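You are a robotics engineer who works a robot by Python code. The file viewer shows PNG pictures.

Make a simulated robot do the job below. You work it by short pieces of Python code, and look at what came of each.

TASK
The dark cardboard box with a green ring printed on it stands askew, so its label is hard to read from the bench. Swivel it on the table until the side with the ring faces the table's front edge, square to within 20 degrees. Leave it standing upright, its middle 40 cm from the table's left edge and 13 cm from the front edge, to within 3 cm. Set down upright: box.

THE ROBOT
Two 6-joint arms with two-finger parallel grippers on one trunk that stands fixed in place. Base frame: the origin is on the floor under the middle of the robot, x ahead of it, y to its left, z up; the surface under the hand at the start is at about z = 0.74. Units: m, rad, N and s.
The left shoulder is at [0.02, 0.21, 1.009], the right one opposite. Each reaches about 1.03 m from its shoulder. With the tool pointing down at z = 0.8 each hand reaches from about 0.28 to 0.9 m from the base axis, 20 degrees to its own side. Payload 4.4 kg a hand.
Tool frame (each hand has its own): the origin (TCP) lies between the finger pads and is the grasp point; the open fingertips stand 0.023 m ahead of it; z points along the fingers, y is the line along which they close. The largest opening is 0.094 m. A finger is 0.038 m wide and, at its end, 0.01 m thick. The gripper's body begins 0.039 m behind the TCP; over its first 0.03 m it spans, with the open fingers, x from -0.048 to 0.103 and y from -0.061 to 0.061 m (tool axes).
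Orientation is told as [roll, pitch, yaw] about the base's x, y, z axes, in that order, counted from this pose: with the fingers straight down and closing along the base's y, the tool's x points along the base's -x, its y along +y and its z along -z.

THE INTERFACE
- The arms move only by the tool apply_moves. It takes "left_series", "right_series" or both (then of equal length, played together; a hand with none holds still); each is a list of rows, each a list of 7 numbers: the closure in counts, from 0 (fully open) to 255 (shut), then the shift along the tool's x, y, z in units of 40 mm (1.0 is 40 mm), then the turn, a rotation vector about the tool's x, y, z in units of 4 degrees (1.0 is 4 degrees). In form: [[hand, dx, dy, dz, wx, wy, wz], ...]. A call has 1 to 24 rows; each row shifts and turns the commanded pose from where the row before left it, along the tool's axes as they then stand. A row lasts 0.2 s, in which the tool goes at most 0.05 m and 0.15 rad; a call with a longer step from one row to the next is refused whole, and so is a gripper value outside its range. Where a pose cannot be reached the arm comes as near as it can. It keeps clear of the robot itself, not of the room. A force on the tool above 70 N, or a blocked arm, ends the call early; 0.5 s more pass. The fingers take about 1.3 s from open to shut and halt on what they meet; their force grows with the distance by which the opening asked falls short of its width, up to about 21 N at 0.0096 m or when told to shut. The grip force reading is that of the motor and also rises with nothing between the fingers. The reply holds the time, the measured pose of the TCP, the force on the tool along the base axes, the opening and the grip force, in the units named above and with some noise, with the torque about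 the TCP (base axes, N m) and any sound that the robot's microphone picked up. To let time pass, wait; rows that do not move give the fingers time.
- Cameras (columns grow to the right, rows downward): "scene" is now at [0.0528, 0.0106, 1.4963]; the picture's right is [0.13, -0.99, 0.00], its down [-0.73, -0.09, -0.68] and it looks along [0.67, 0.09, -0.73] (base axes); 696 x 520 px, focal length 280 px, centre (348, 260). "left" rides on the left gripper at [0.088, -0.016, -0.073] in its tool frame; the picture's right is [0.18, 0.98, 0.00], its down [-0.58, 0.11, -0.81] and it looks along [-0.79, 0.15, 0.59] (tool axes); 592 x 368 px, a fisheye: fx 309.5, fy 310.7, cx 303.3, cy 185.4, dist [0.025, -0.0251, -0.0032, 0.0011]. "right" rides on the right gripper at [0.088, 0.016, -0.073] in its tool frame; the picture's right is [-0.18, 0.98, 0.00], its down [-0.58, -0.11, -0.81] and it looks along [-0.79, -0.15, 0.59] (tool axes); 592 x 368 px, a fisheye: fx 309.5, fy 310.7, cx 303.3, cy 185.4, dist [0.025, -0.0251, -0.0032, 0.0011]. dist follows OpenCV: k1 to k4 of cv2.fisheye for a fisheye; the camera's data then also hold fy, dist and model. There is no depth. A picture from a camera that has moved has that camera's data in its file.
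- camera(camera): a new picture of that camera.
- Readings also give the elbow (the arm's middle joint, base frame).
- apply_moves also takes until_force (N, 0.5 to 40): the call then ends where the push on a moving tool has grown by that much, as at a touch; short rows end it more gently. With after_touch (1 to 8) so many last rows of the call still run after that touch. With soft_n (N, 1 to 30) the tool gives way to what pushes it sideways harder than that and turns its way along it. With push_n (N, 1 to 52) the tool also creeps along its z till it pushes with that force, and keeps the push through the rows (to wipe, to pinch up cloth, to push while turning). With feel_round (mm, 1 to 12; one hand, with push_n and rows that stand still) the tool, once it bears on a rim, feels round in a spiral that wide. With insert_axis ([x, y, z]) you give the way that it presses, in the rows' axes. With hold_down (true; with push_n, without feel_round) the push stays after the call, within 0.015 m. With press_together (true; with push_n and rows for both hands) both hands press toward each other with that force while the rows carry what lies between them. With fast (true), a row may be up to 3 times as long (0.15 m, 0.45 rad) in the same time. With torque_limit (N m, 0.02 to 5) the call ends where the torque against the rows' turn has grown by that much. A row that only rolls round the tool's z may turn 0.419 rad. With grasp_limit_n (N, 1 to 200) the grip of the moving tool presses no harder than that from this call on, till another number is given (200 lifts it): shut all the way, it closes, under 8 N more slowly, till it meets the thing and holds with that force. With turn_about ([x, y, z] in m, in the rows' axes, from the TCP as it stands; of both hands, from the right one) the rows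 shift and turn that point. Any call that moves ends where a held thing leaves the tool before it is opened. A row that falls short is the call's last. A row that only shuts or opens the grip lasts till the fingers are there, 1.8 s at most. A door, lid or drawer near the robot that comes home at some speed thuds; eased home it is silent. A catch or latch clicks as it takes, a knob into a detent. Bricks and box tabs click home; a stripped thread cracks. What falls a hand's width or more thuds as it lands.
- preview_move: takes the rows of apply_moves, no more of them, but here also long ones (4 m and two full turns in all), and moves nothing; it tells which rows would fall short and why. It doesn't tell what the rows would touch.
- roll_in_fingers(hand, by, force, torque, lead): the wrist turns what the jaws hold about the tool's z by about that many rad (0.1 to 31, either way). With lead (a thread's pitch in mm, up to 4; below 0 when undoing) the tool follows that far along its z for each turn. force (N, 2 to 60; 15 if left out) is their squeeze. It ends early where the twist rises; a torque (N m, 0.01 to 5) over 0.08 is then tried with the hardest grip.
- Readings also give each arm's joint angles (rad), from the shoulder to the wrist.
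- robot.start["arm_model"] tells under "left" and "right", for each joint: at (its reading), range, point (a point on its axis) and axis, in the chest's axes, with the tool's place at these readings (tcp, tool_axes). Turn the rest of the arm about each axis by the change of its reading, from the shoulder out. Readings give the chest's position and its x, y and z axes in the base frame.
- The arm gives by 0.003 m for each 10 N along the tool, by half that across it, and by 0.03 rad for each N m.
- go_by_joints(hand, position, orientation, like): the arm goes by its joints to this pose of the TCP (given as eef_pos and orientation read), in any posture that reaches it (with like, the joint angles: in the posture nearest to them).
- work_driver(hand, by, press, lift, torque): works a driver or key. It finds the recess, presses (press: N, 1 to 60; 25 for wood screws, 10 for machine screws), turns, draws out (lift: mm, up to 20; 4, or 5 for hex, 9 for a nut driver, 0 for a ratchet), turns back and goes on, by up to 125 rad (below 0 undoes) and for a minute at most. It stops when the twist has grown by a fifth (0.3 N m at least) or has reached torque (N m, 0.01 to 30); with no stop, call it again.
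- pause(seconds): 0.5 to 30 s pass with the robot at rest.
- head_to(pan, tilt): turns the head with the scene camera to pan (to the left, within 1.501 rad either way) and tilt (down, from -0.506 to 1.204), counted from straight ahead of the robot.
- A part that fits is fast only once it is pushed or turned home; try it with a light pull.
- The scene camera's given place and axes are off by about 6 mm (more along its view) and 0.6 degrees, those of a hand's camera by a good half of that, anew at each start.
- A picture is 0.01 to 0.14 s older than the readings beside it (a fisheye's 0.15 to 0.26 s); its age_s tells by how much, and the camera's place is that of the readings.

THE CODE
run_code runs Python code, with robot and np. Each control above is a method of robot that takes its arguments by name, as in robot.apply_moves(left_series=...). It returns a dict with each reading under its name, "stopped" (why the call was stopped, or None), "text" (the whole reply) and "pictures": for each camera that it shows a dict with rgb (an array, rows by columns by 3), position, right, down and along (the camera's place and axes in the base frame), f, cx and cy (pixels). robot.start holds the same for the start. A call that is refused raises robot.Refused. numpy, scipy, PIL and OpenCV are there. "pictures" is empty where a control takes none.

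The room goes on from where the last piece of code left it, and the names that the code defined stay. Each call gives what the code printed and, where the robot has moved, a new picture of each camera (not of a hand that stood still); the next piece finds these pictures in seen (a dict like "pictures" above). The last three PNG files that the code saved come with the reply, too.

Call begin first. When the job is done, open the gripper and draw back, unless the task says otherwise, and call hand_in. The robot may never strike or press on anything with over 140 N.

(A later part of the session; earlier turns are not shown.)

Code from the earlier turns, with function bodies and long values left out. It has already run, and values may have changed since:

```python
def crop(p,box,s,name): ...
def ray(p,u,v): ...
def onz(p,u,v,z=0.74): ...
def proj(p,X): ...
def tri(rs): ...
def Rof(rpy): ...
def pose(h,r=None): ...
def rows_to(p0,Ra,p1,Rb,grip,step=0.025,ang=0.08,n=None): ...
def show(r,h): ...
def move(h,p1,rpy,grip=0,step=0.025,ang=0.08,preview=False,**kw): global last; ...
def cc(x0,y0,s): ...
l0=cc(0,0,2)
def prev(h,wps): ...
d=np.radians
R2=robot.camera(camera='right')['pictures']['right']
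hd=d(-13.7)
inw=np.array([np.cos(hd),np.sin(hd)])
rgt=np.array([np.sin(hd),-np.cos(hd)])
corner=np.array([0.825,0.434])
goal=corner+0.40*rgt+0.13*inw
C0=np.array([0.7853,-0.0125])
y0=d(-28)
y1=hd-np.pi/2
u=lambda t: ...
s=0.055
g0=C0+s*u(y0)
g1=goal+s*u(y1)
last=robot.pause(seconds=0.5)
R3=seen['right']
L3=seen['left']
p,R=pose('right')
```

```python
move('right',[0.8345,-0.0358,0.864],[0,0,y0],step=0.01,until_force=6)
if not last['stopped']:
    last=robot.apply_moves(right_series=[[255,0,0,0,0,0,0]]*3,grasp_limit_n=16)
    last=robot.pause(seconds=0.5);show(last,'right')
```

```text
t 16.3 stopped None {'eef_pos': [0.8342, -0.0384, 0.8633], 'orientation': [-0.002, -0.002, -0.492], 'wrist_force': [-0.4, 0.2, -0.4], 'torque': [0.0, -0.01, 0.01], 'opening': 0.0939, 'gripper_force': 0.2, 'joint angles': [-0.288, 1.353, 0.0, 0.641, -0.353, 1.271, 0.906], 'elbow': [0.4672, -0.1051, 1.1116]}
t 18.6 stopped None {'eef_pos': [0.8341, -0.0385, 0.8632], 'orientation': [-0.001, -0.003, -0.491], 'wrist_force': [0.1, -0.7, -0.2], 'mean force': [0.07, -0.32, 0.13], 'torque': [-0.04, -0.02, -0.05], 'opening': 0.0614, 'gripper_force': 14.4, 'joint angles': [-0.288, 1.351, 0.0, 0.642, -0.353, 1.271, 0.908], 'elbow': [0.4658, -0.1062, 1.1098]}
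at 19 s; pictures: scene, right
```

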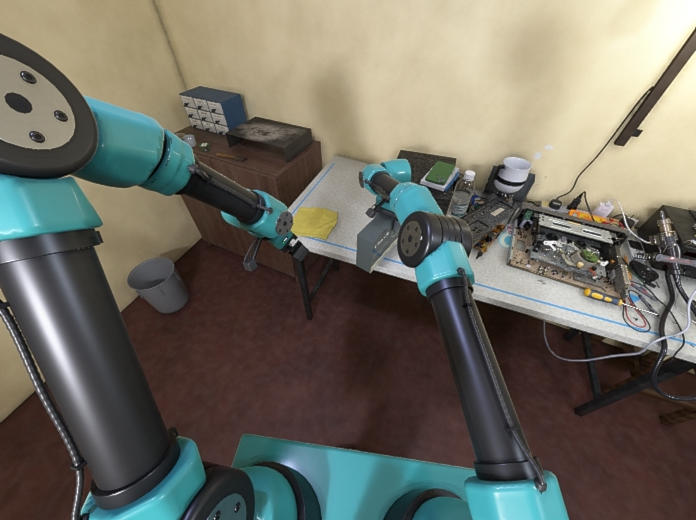

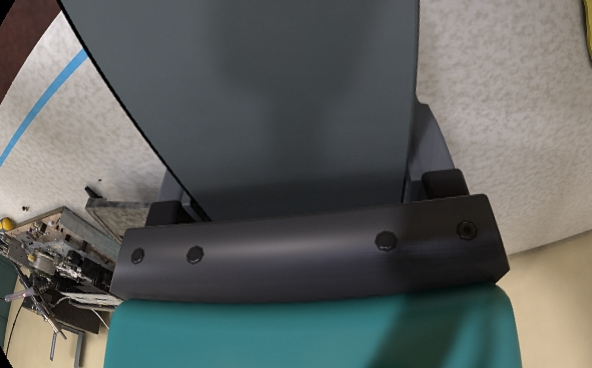

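```python
zg=0.8637
def sw(f):
    global last
    g=g0+(g1-g0)*f
    move('right',[*g,zg],[0,0,y0+(y1-y0)*f],grip=255,ang=0.035,until_force=15)
    last=robot.pause(seconds=0.5);show(last,'right')
sw(1/3)
Lq=robot.camera(camera='left')['pictures']['left'];crop(Lq,(100,0,400,220),3,'a.png')
```

```text
t 22.1 stopped None {'eef_pos': [0.8387, -0.0392, 0.8647], 'orientation': [0.002, -0.005, -0.929], 'wrist_force': [0.3, -0.7, 0.0], 'torque': [-0.07, -0.08, -0.02], 'opening': 0.0615, 'gripper_force': 14.6, 'joint angles': [-0.286, 1.36, 0.0, 0.618, -0.354, 1.278, 1.339], 'elbow': [0.4681, -0.1063, 1.1062]}
t 22.6 stopped None {'eef_pos': [0.8387, -0.0392, 0.8648], 'orientation': [0.002, -0.005, -0.929], 'wrist_force': [0.1, 0.5, -0.5], 'mean force': [0.47, -0.1, 0.09], 'torque': [-0.06, -0.05, 0.03], 'opening': 0.0615, 'gripper_force': 14.9, 'joint angles': [-0.286, 1.36, 0.0, 0.618, -0.354, 1.278, 1.339], 'elbow': [0.4681, -0.1063, 1.1062]}
at 23 s; pictures: scene, right, a.png
```

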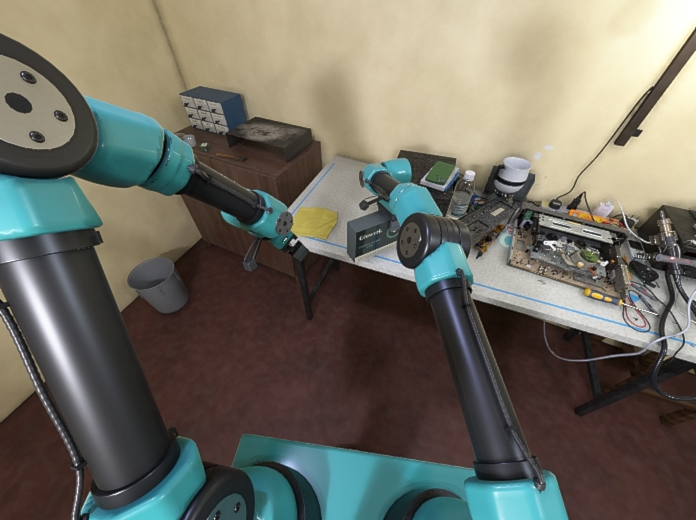

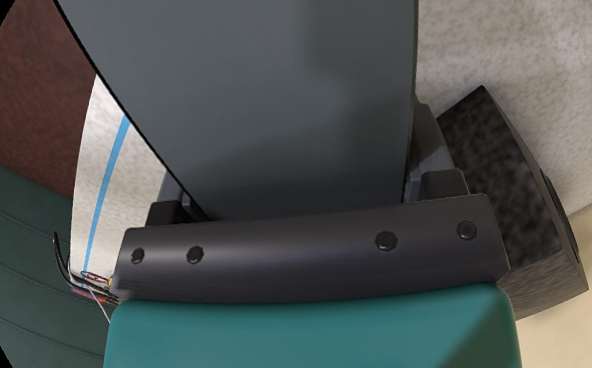

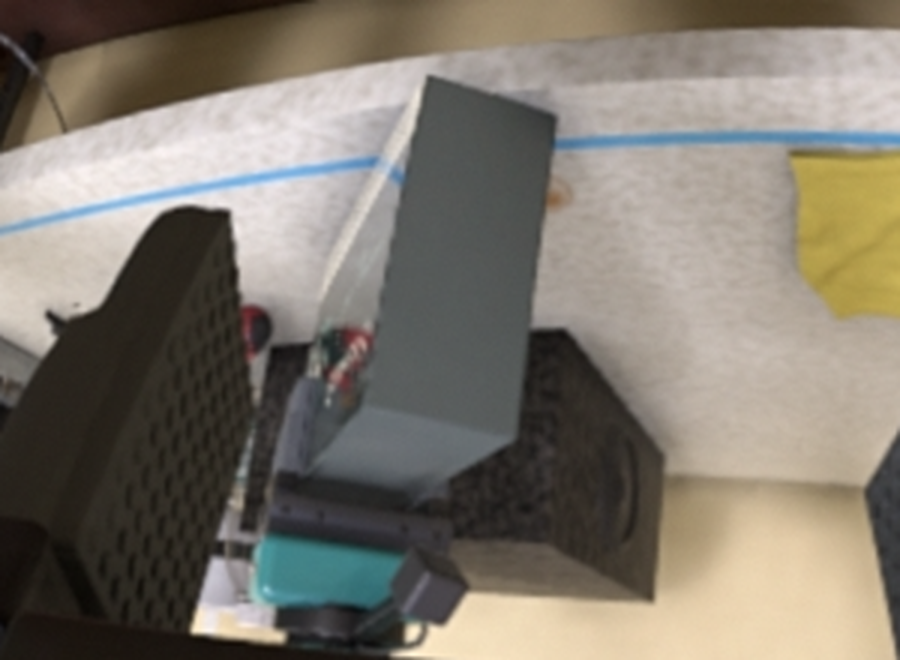

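```python
zg=0.8632
sw(2/3)
if not last['stopped']: sw(1.0)
Lq=robot.camera(camera='left')['pictures']['left'];crop(Lq,(160,0,400,220),4,'a.png')
```

```text
t 25.7 stopped None {'eef_pos': [0.8385, -0.0383, 0.8618], 'orientation': [0.001, 0.0, -1.372], 'wrist_force': [0.0, 1.2, 0.0], 'torque': [-0.12, 0.0, 0.02], 'opening': 0.0615, 'gripper_force': 14.2, 'joint angles': [-0.286, 1.37, 0.0, 0.595, -0.349, 1.295, 1.777], 'elbow': [0.4669, -0.1037, 1.1014]}
t 26.2 stopped None {'eef_pos': [0.8384, -0.038, 0.8618], 'orientation': [0.001, 0.0, -1.372], 'wrist_force': [0.4, -0.6, -1.0], 'mean force': [0.47, 0.42, 0.24], 'torque': [-0.09, -0.02, 0.02], 'opening': 0.0615, 'gripper_force': 14.3, 'joint angles': [-0.286, 1.372, 0.0, 0.595, -0.349, 1.297, 1.777], 'elbow': [0.4669, -0.1037, 1.1014]}
t 29.2 stopped None {'eef_pos': [0.8437, -0.0385, 0.8636], 'orientation': [-0.004, -0.001, -1.806], 'wrist_force': [-0.8, 0.4, 0.0], 'torque': [-0.1, 0.02, 0.0], 'opening': 0.0615, 'gripper_force': 14.8, 'joint angles': [-0.284, 1.415, 0.0, 0.49, -0.344, 1.354, 2.187], 'elbow': [0.4692, -0.0952, 1.0842]}
t 29.7 stopped None {'eef_pos': [0.8437, -0.0385, 0.8637], 'orientation': [-0.004, -0.001, -1.806], 'wrist_force': [0.8, -0.6, -0.2], 'mean force': [0.13, -0.33, -0.14], 'torque': [-0.09, 0.0, 0.0], 'opening': 0.0615, 'gripper_force': 15.0, 'joint angles': [-0.284, 1.415, 0.0, 0.49, -0.344, 1.354, 2.185], 'elbow': [0.4692, -0.0952, 1.0842]}
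at 30 s; pictures: scene, right, a.png
```

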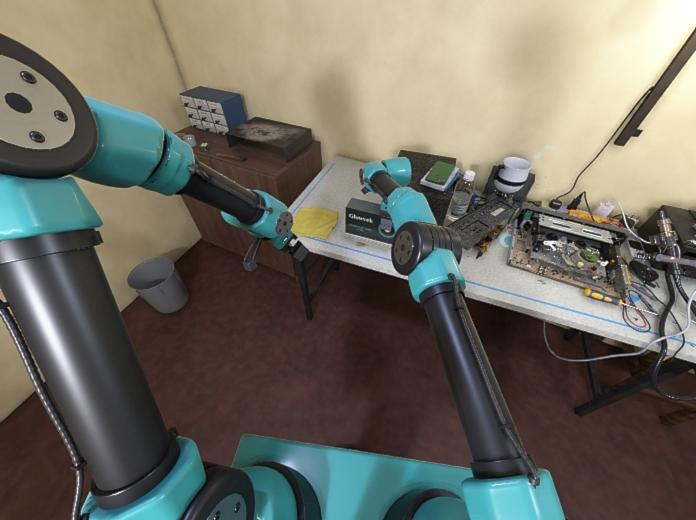

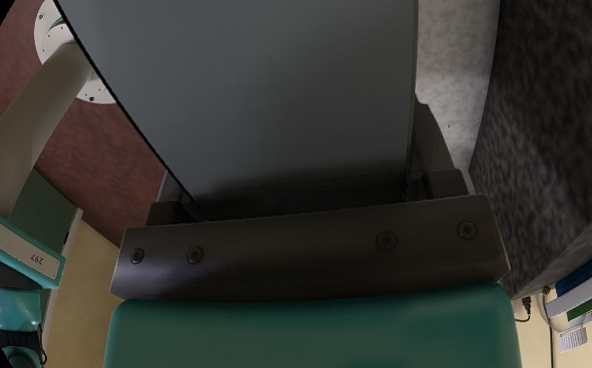

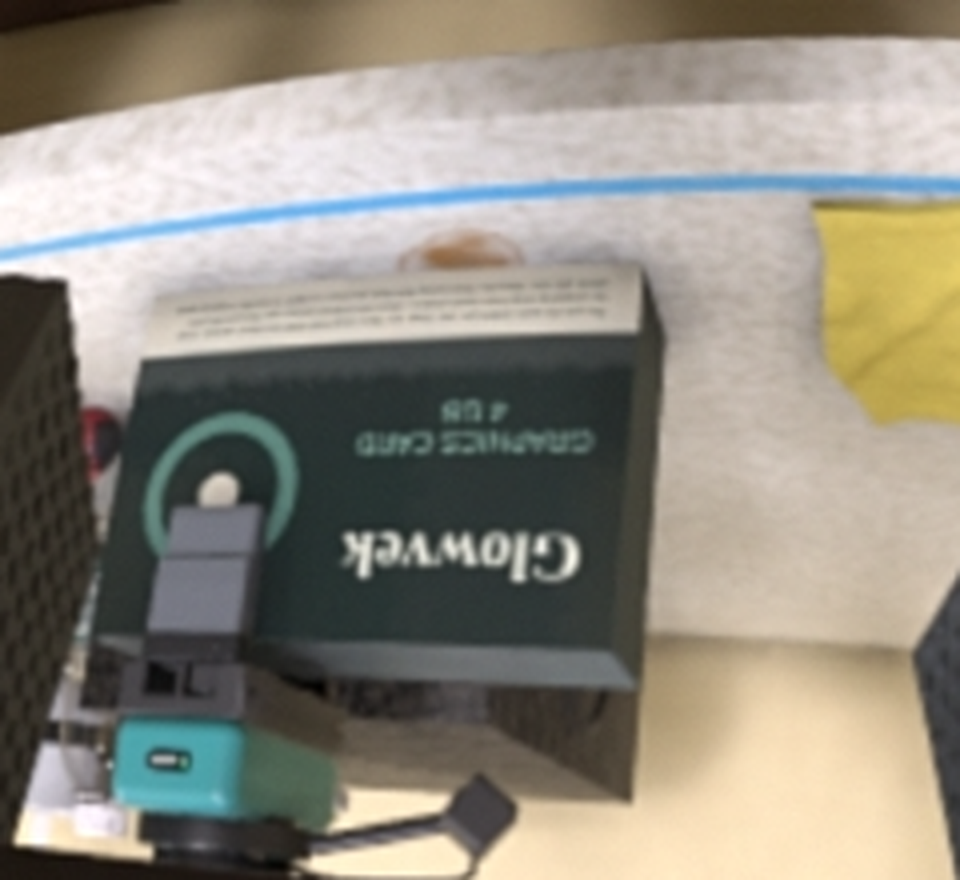

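```python
q=cc(160,0,4)
A=onz(Lq,*q(157,298))[:2];B=onz(Lq,*q(641,265))[:2];Bk=onz(Lq,*q(665,325))[:2]
E=[onz(Lq,*q(*uv))[:2] for uv in [(400,127),(600,110),(900,101)]]
K=onz(Lq,540.5,38)[:2]
print(A,B,Bk,E,K,np.linalg.norm(A-B),np.degrees(np.arctan2(*(B-A)[::-1])),np.degrees(np.arctan2(*(K-E[0])[::-1])))
M=(A+B)/2+0.0305*inw
print(M,'from left',(M-K)@rgt,'from front',[(M-e)@inw for e in E+[K]], 'vs corner',(M-corner)@rgt,(M-corner)@inw)
prev('right',[([*g1,0.935],[0,0,y1],4),([0.80,-0.04,0.98],[0,0,y1],3),([0.66,-0.2,1.04],[0,0,d(-30)],8)])
```

```text
[ 0.7927 -0.0824] [0.8428 0.1176] [0.8892 0.1084] [array([0.737 , 0.0793]), array([0.7522, 0.1427]), array([0.7722, 0.2314])] [0.8118 0.4301] 0.20615103636114063 75.93574726738169 77.95275254196507
[0.8474 0.0104] from left 0.3993268070854937 from front [np.float64(0.12361639476485622), np.float64(0.12383447234892103), np.float64(0.12537037526237163), np.float64(0.13396139760547565)] vs corner 0.40624851404404905 0.12209188488842677
right every row is in reach
at 30 s; pictures: scene
```

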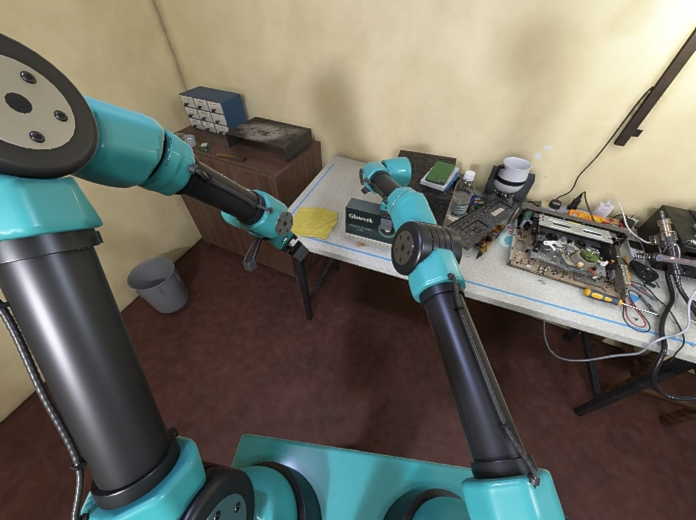

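```python
last=robot.apply_moves(right_series=[[0,0,0,0,0,0,0]]*3)
last=robot.pause(seconds=0.5);show(last,'right')
if last['right_opening']>0.09:
    p,_=pose('right')
    move('right',[p[0]-0.002,p[1],0.94],[0,0,y1],step=0.01,until_force=6)
```

```text
t 32.0 stopped None {'eef_pos': [0.8437, -0.0385, 0.8637], 'orientation': [-0.004, -0.001, -1.806], 'wrist_force': [0.4, -0.2, 0.2], 'mean force': [0.04, -0.15, -0.32], 'torque': [0.01, -0.06, 0.0], 'opening': 0.0938, 'gripper_force': 0.0, 'joint angles': [-0.284, 1.415, 0.0, 0.49, -0.344, 1.354, 2.185], 'elbow': [0.4692, -0.0952, 1.0842]}
t 35.6 stopped None {'eef_pos': [0.8403, -0.0371, 0.9389], 'orientation': [0.001, 0.0, -1.813], 'wrist_force': [0.3, -0.2, 0.6], 'torque': [0.0, -0.01, -0.03], 'opening': 0.0938, 'gripper_force': 0.0, 'joint angles': [-0.316, 1.37, 0.0, 0.4, -0.333, 1.489, 2.176], 'elbow': [0.462, -0.092, 1.1074]}
at 36 s; pictures: scene, right
```

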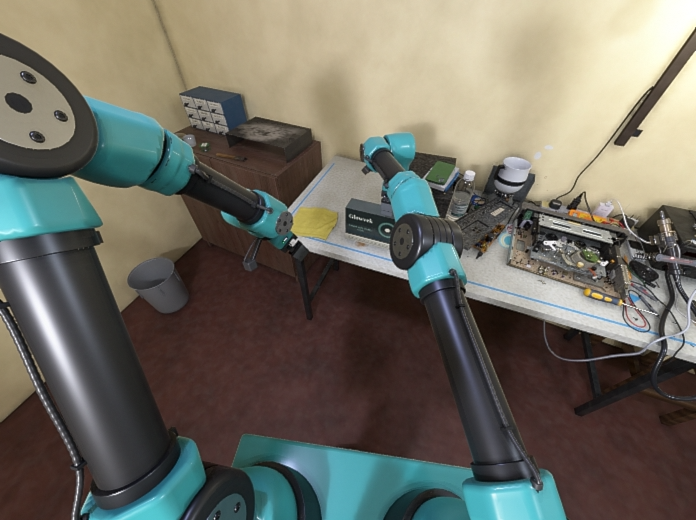

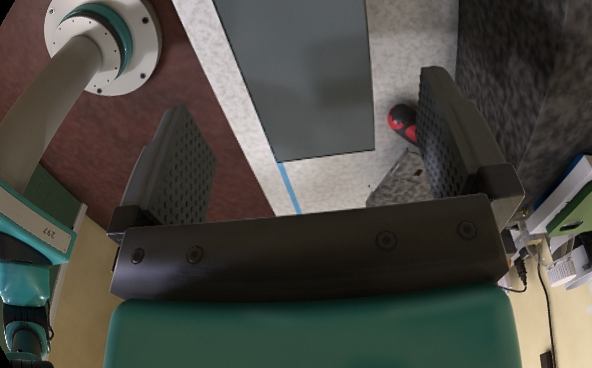

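```python
R5=seen['right']
print('top end',onz(R5,277,161.5,0.891),onz(R5,374,149,0.891),'edge',onz(R5,173,1),onz(R5,274,213))
move('right',[0.80,-0.04,0.99],[0,0,y1],step=0.015)
move('right',[0.62,-0.25,1.04],[0,0,d(-10)])
move('left',[0.62,0.24,1.02],[0,d(-5),d(-16)])
last=robot.pause(seconds=1)
L6=robot.camera(camera='left')['pictures']['left'];crop(L6,(0,0,592,260),2,'a.png')
S6=robot.camera(camera='scene')['pictures']['scene'];crop(S6,(255,140,505,300),5,'b.png')
```

```text
top end [ 0.8061 -0.0797  0.891 ] [ 0.8625 -0.0929  0.891 ] edge [0.7345 0.0109 0.74  ] [ 0.6473 -0.3463  0.74  ]
t 37.0 stopped None {'eef_pos': [0.8002, -0.0411, 0.9902], 'orientation': [0.002, 0.002, -1.811], 'wrist_force': [0.6, 0.0, -0.2], 'torque': [0.0, 0.01, -0.01], 'opening': 0.0938, 'gripper_force': 0.0, 'joint angles': [-0.349, 1.115, 0.0, 0.834, -0.339, 1.326, 2.265], 'elbow': [0.4303, -0.124, 1.2189]}
t 41.6 stopped None {'eef_pos': [0.6225, -0.2519, 1.0394], 'orientation': [0.006, 0.0, -0.177], 'wrist_force': [-0.1, -1.0, -0.1], 'torque': [-0.01, 0.03, 0.0], 'opening': 0.0938, 'gripper_force': 0.0, 'joint angles': [-0.159, 0.515, 0.0, 1.73, -0.412, 0.993, 0.578], 'elbow': [0.2815, -0.3017, 1.3872]}
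t 43.5 stopped None {'eef_pos': [0.6182, 0.2382, 1.0202], 'orientation': [0.002, -0.089, -0.28], 'wrist_force': [-0.8, 1.1, 0.2], 'torque': [-0.01, 0.01, 0.01], 'opening': 0.0938, 'gripper_force': 0.0, 'joint angles': [-0.162, 0.504, 0.0, 1.82, -0.457, 0.834, 0.18], 'elbow': [0.2785, 0.3022, 1.3894]}
at 44 s; pictures: scene, right, left, a.png, b.png
```

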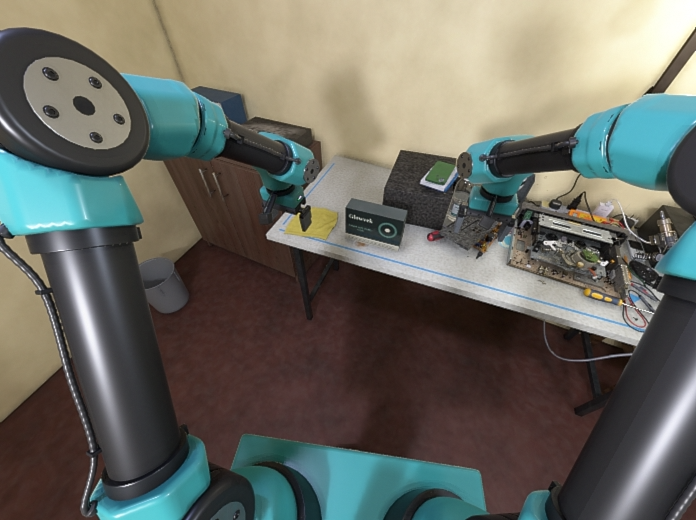

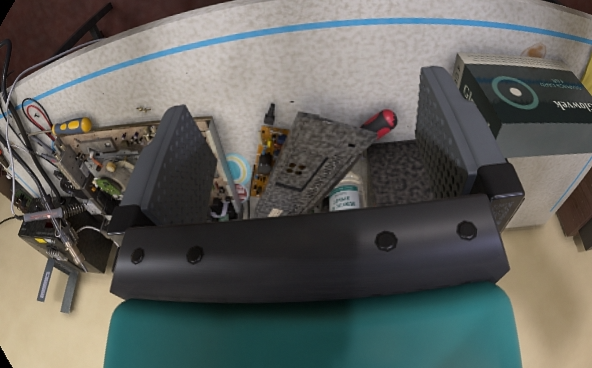

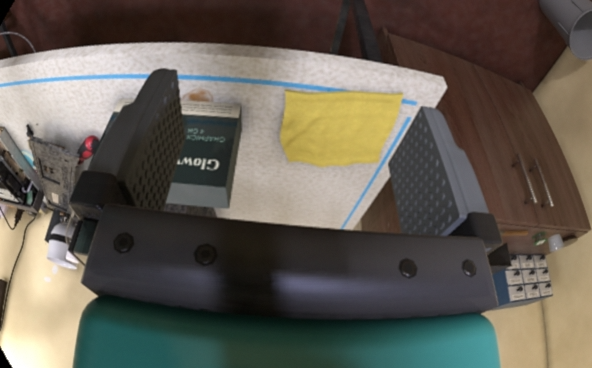

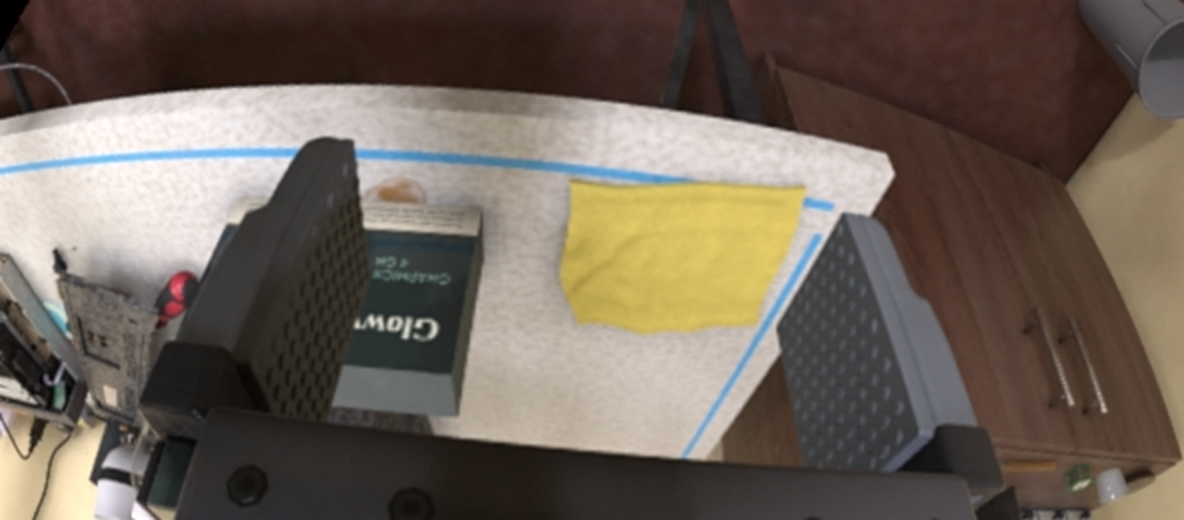

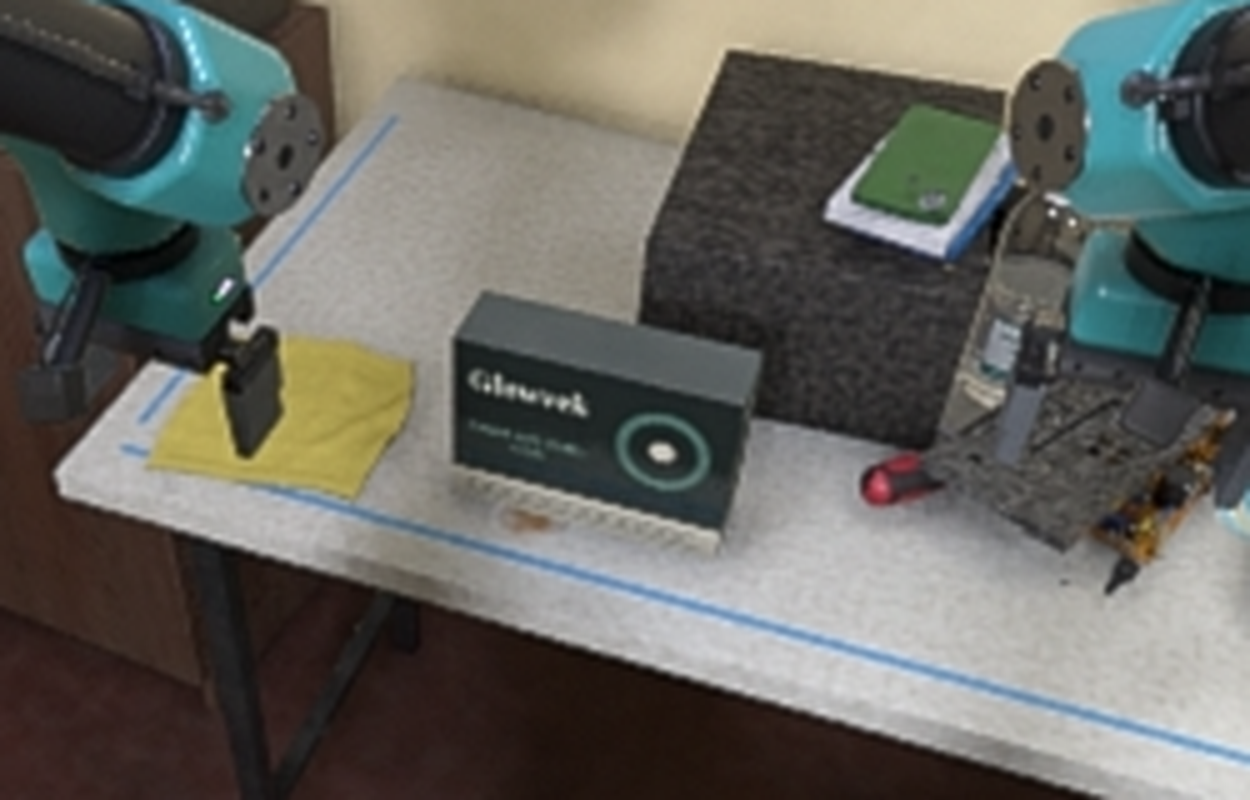

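```python
K=onz(L6,*l0(894,173))[:2];B=onz(L6,*l0(482,208))[:2];E=onz(L6,*l0(500,114))[:2]
M=B+0.1028*rgt+0.0305*inw
print('left cam',M,(M-K)@rgt,(M-K)@inw,(M-E)@inw)
q=cc(255,140,5)
K=onz(S6,*q(54,470))[:2];B=onz(S6,*q(455,487))[:2];A=onz(S6,*q(716,555))[:2]
M=(A+B)/2+0.0305*inw
print('scene',M,(M-K)@rgt,(M-K)@inw,np.degrees(np.arctan2(*(B-A)[::-1])))
```

```text
left cam [0.8471 0.0091] 0.4031476282487923 0.12394126579423118 0.12082858586051098
scene [0.8734 0.015 ] 0.4148460819781859 0.12759284931840242 76.35835693650257
at 44 s; pictures: none, as the robot has not moved
```

Request:
hand_in()

```text
Handed in.
```

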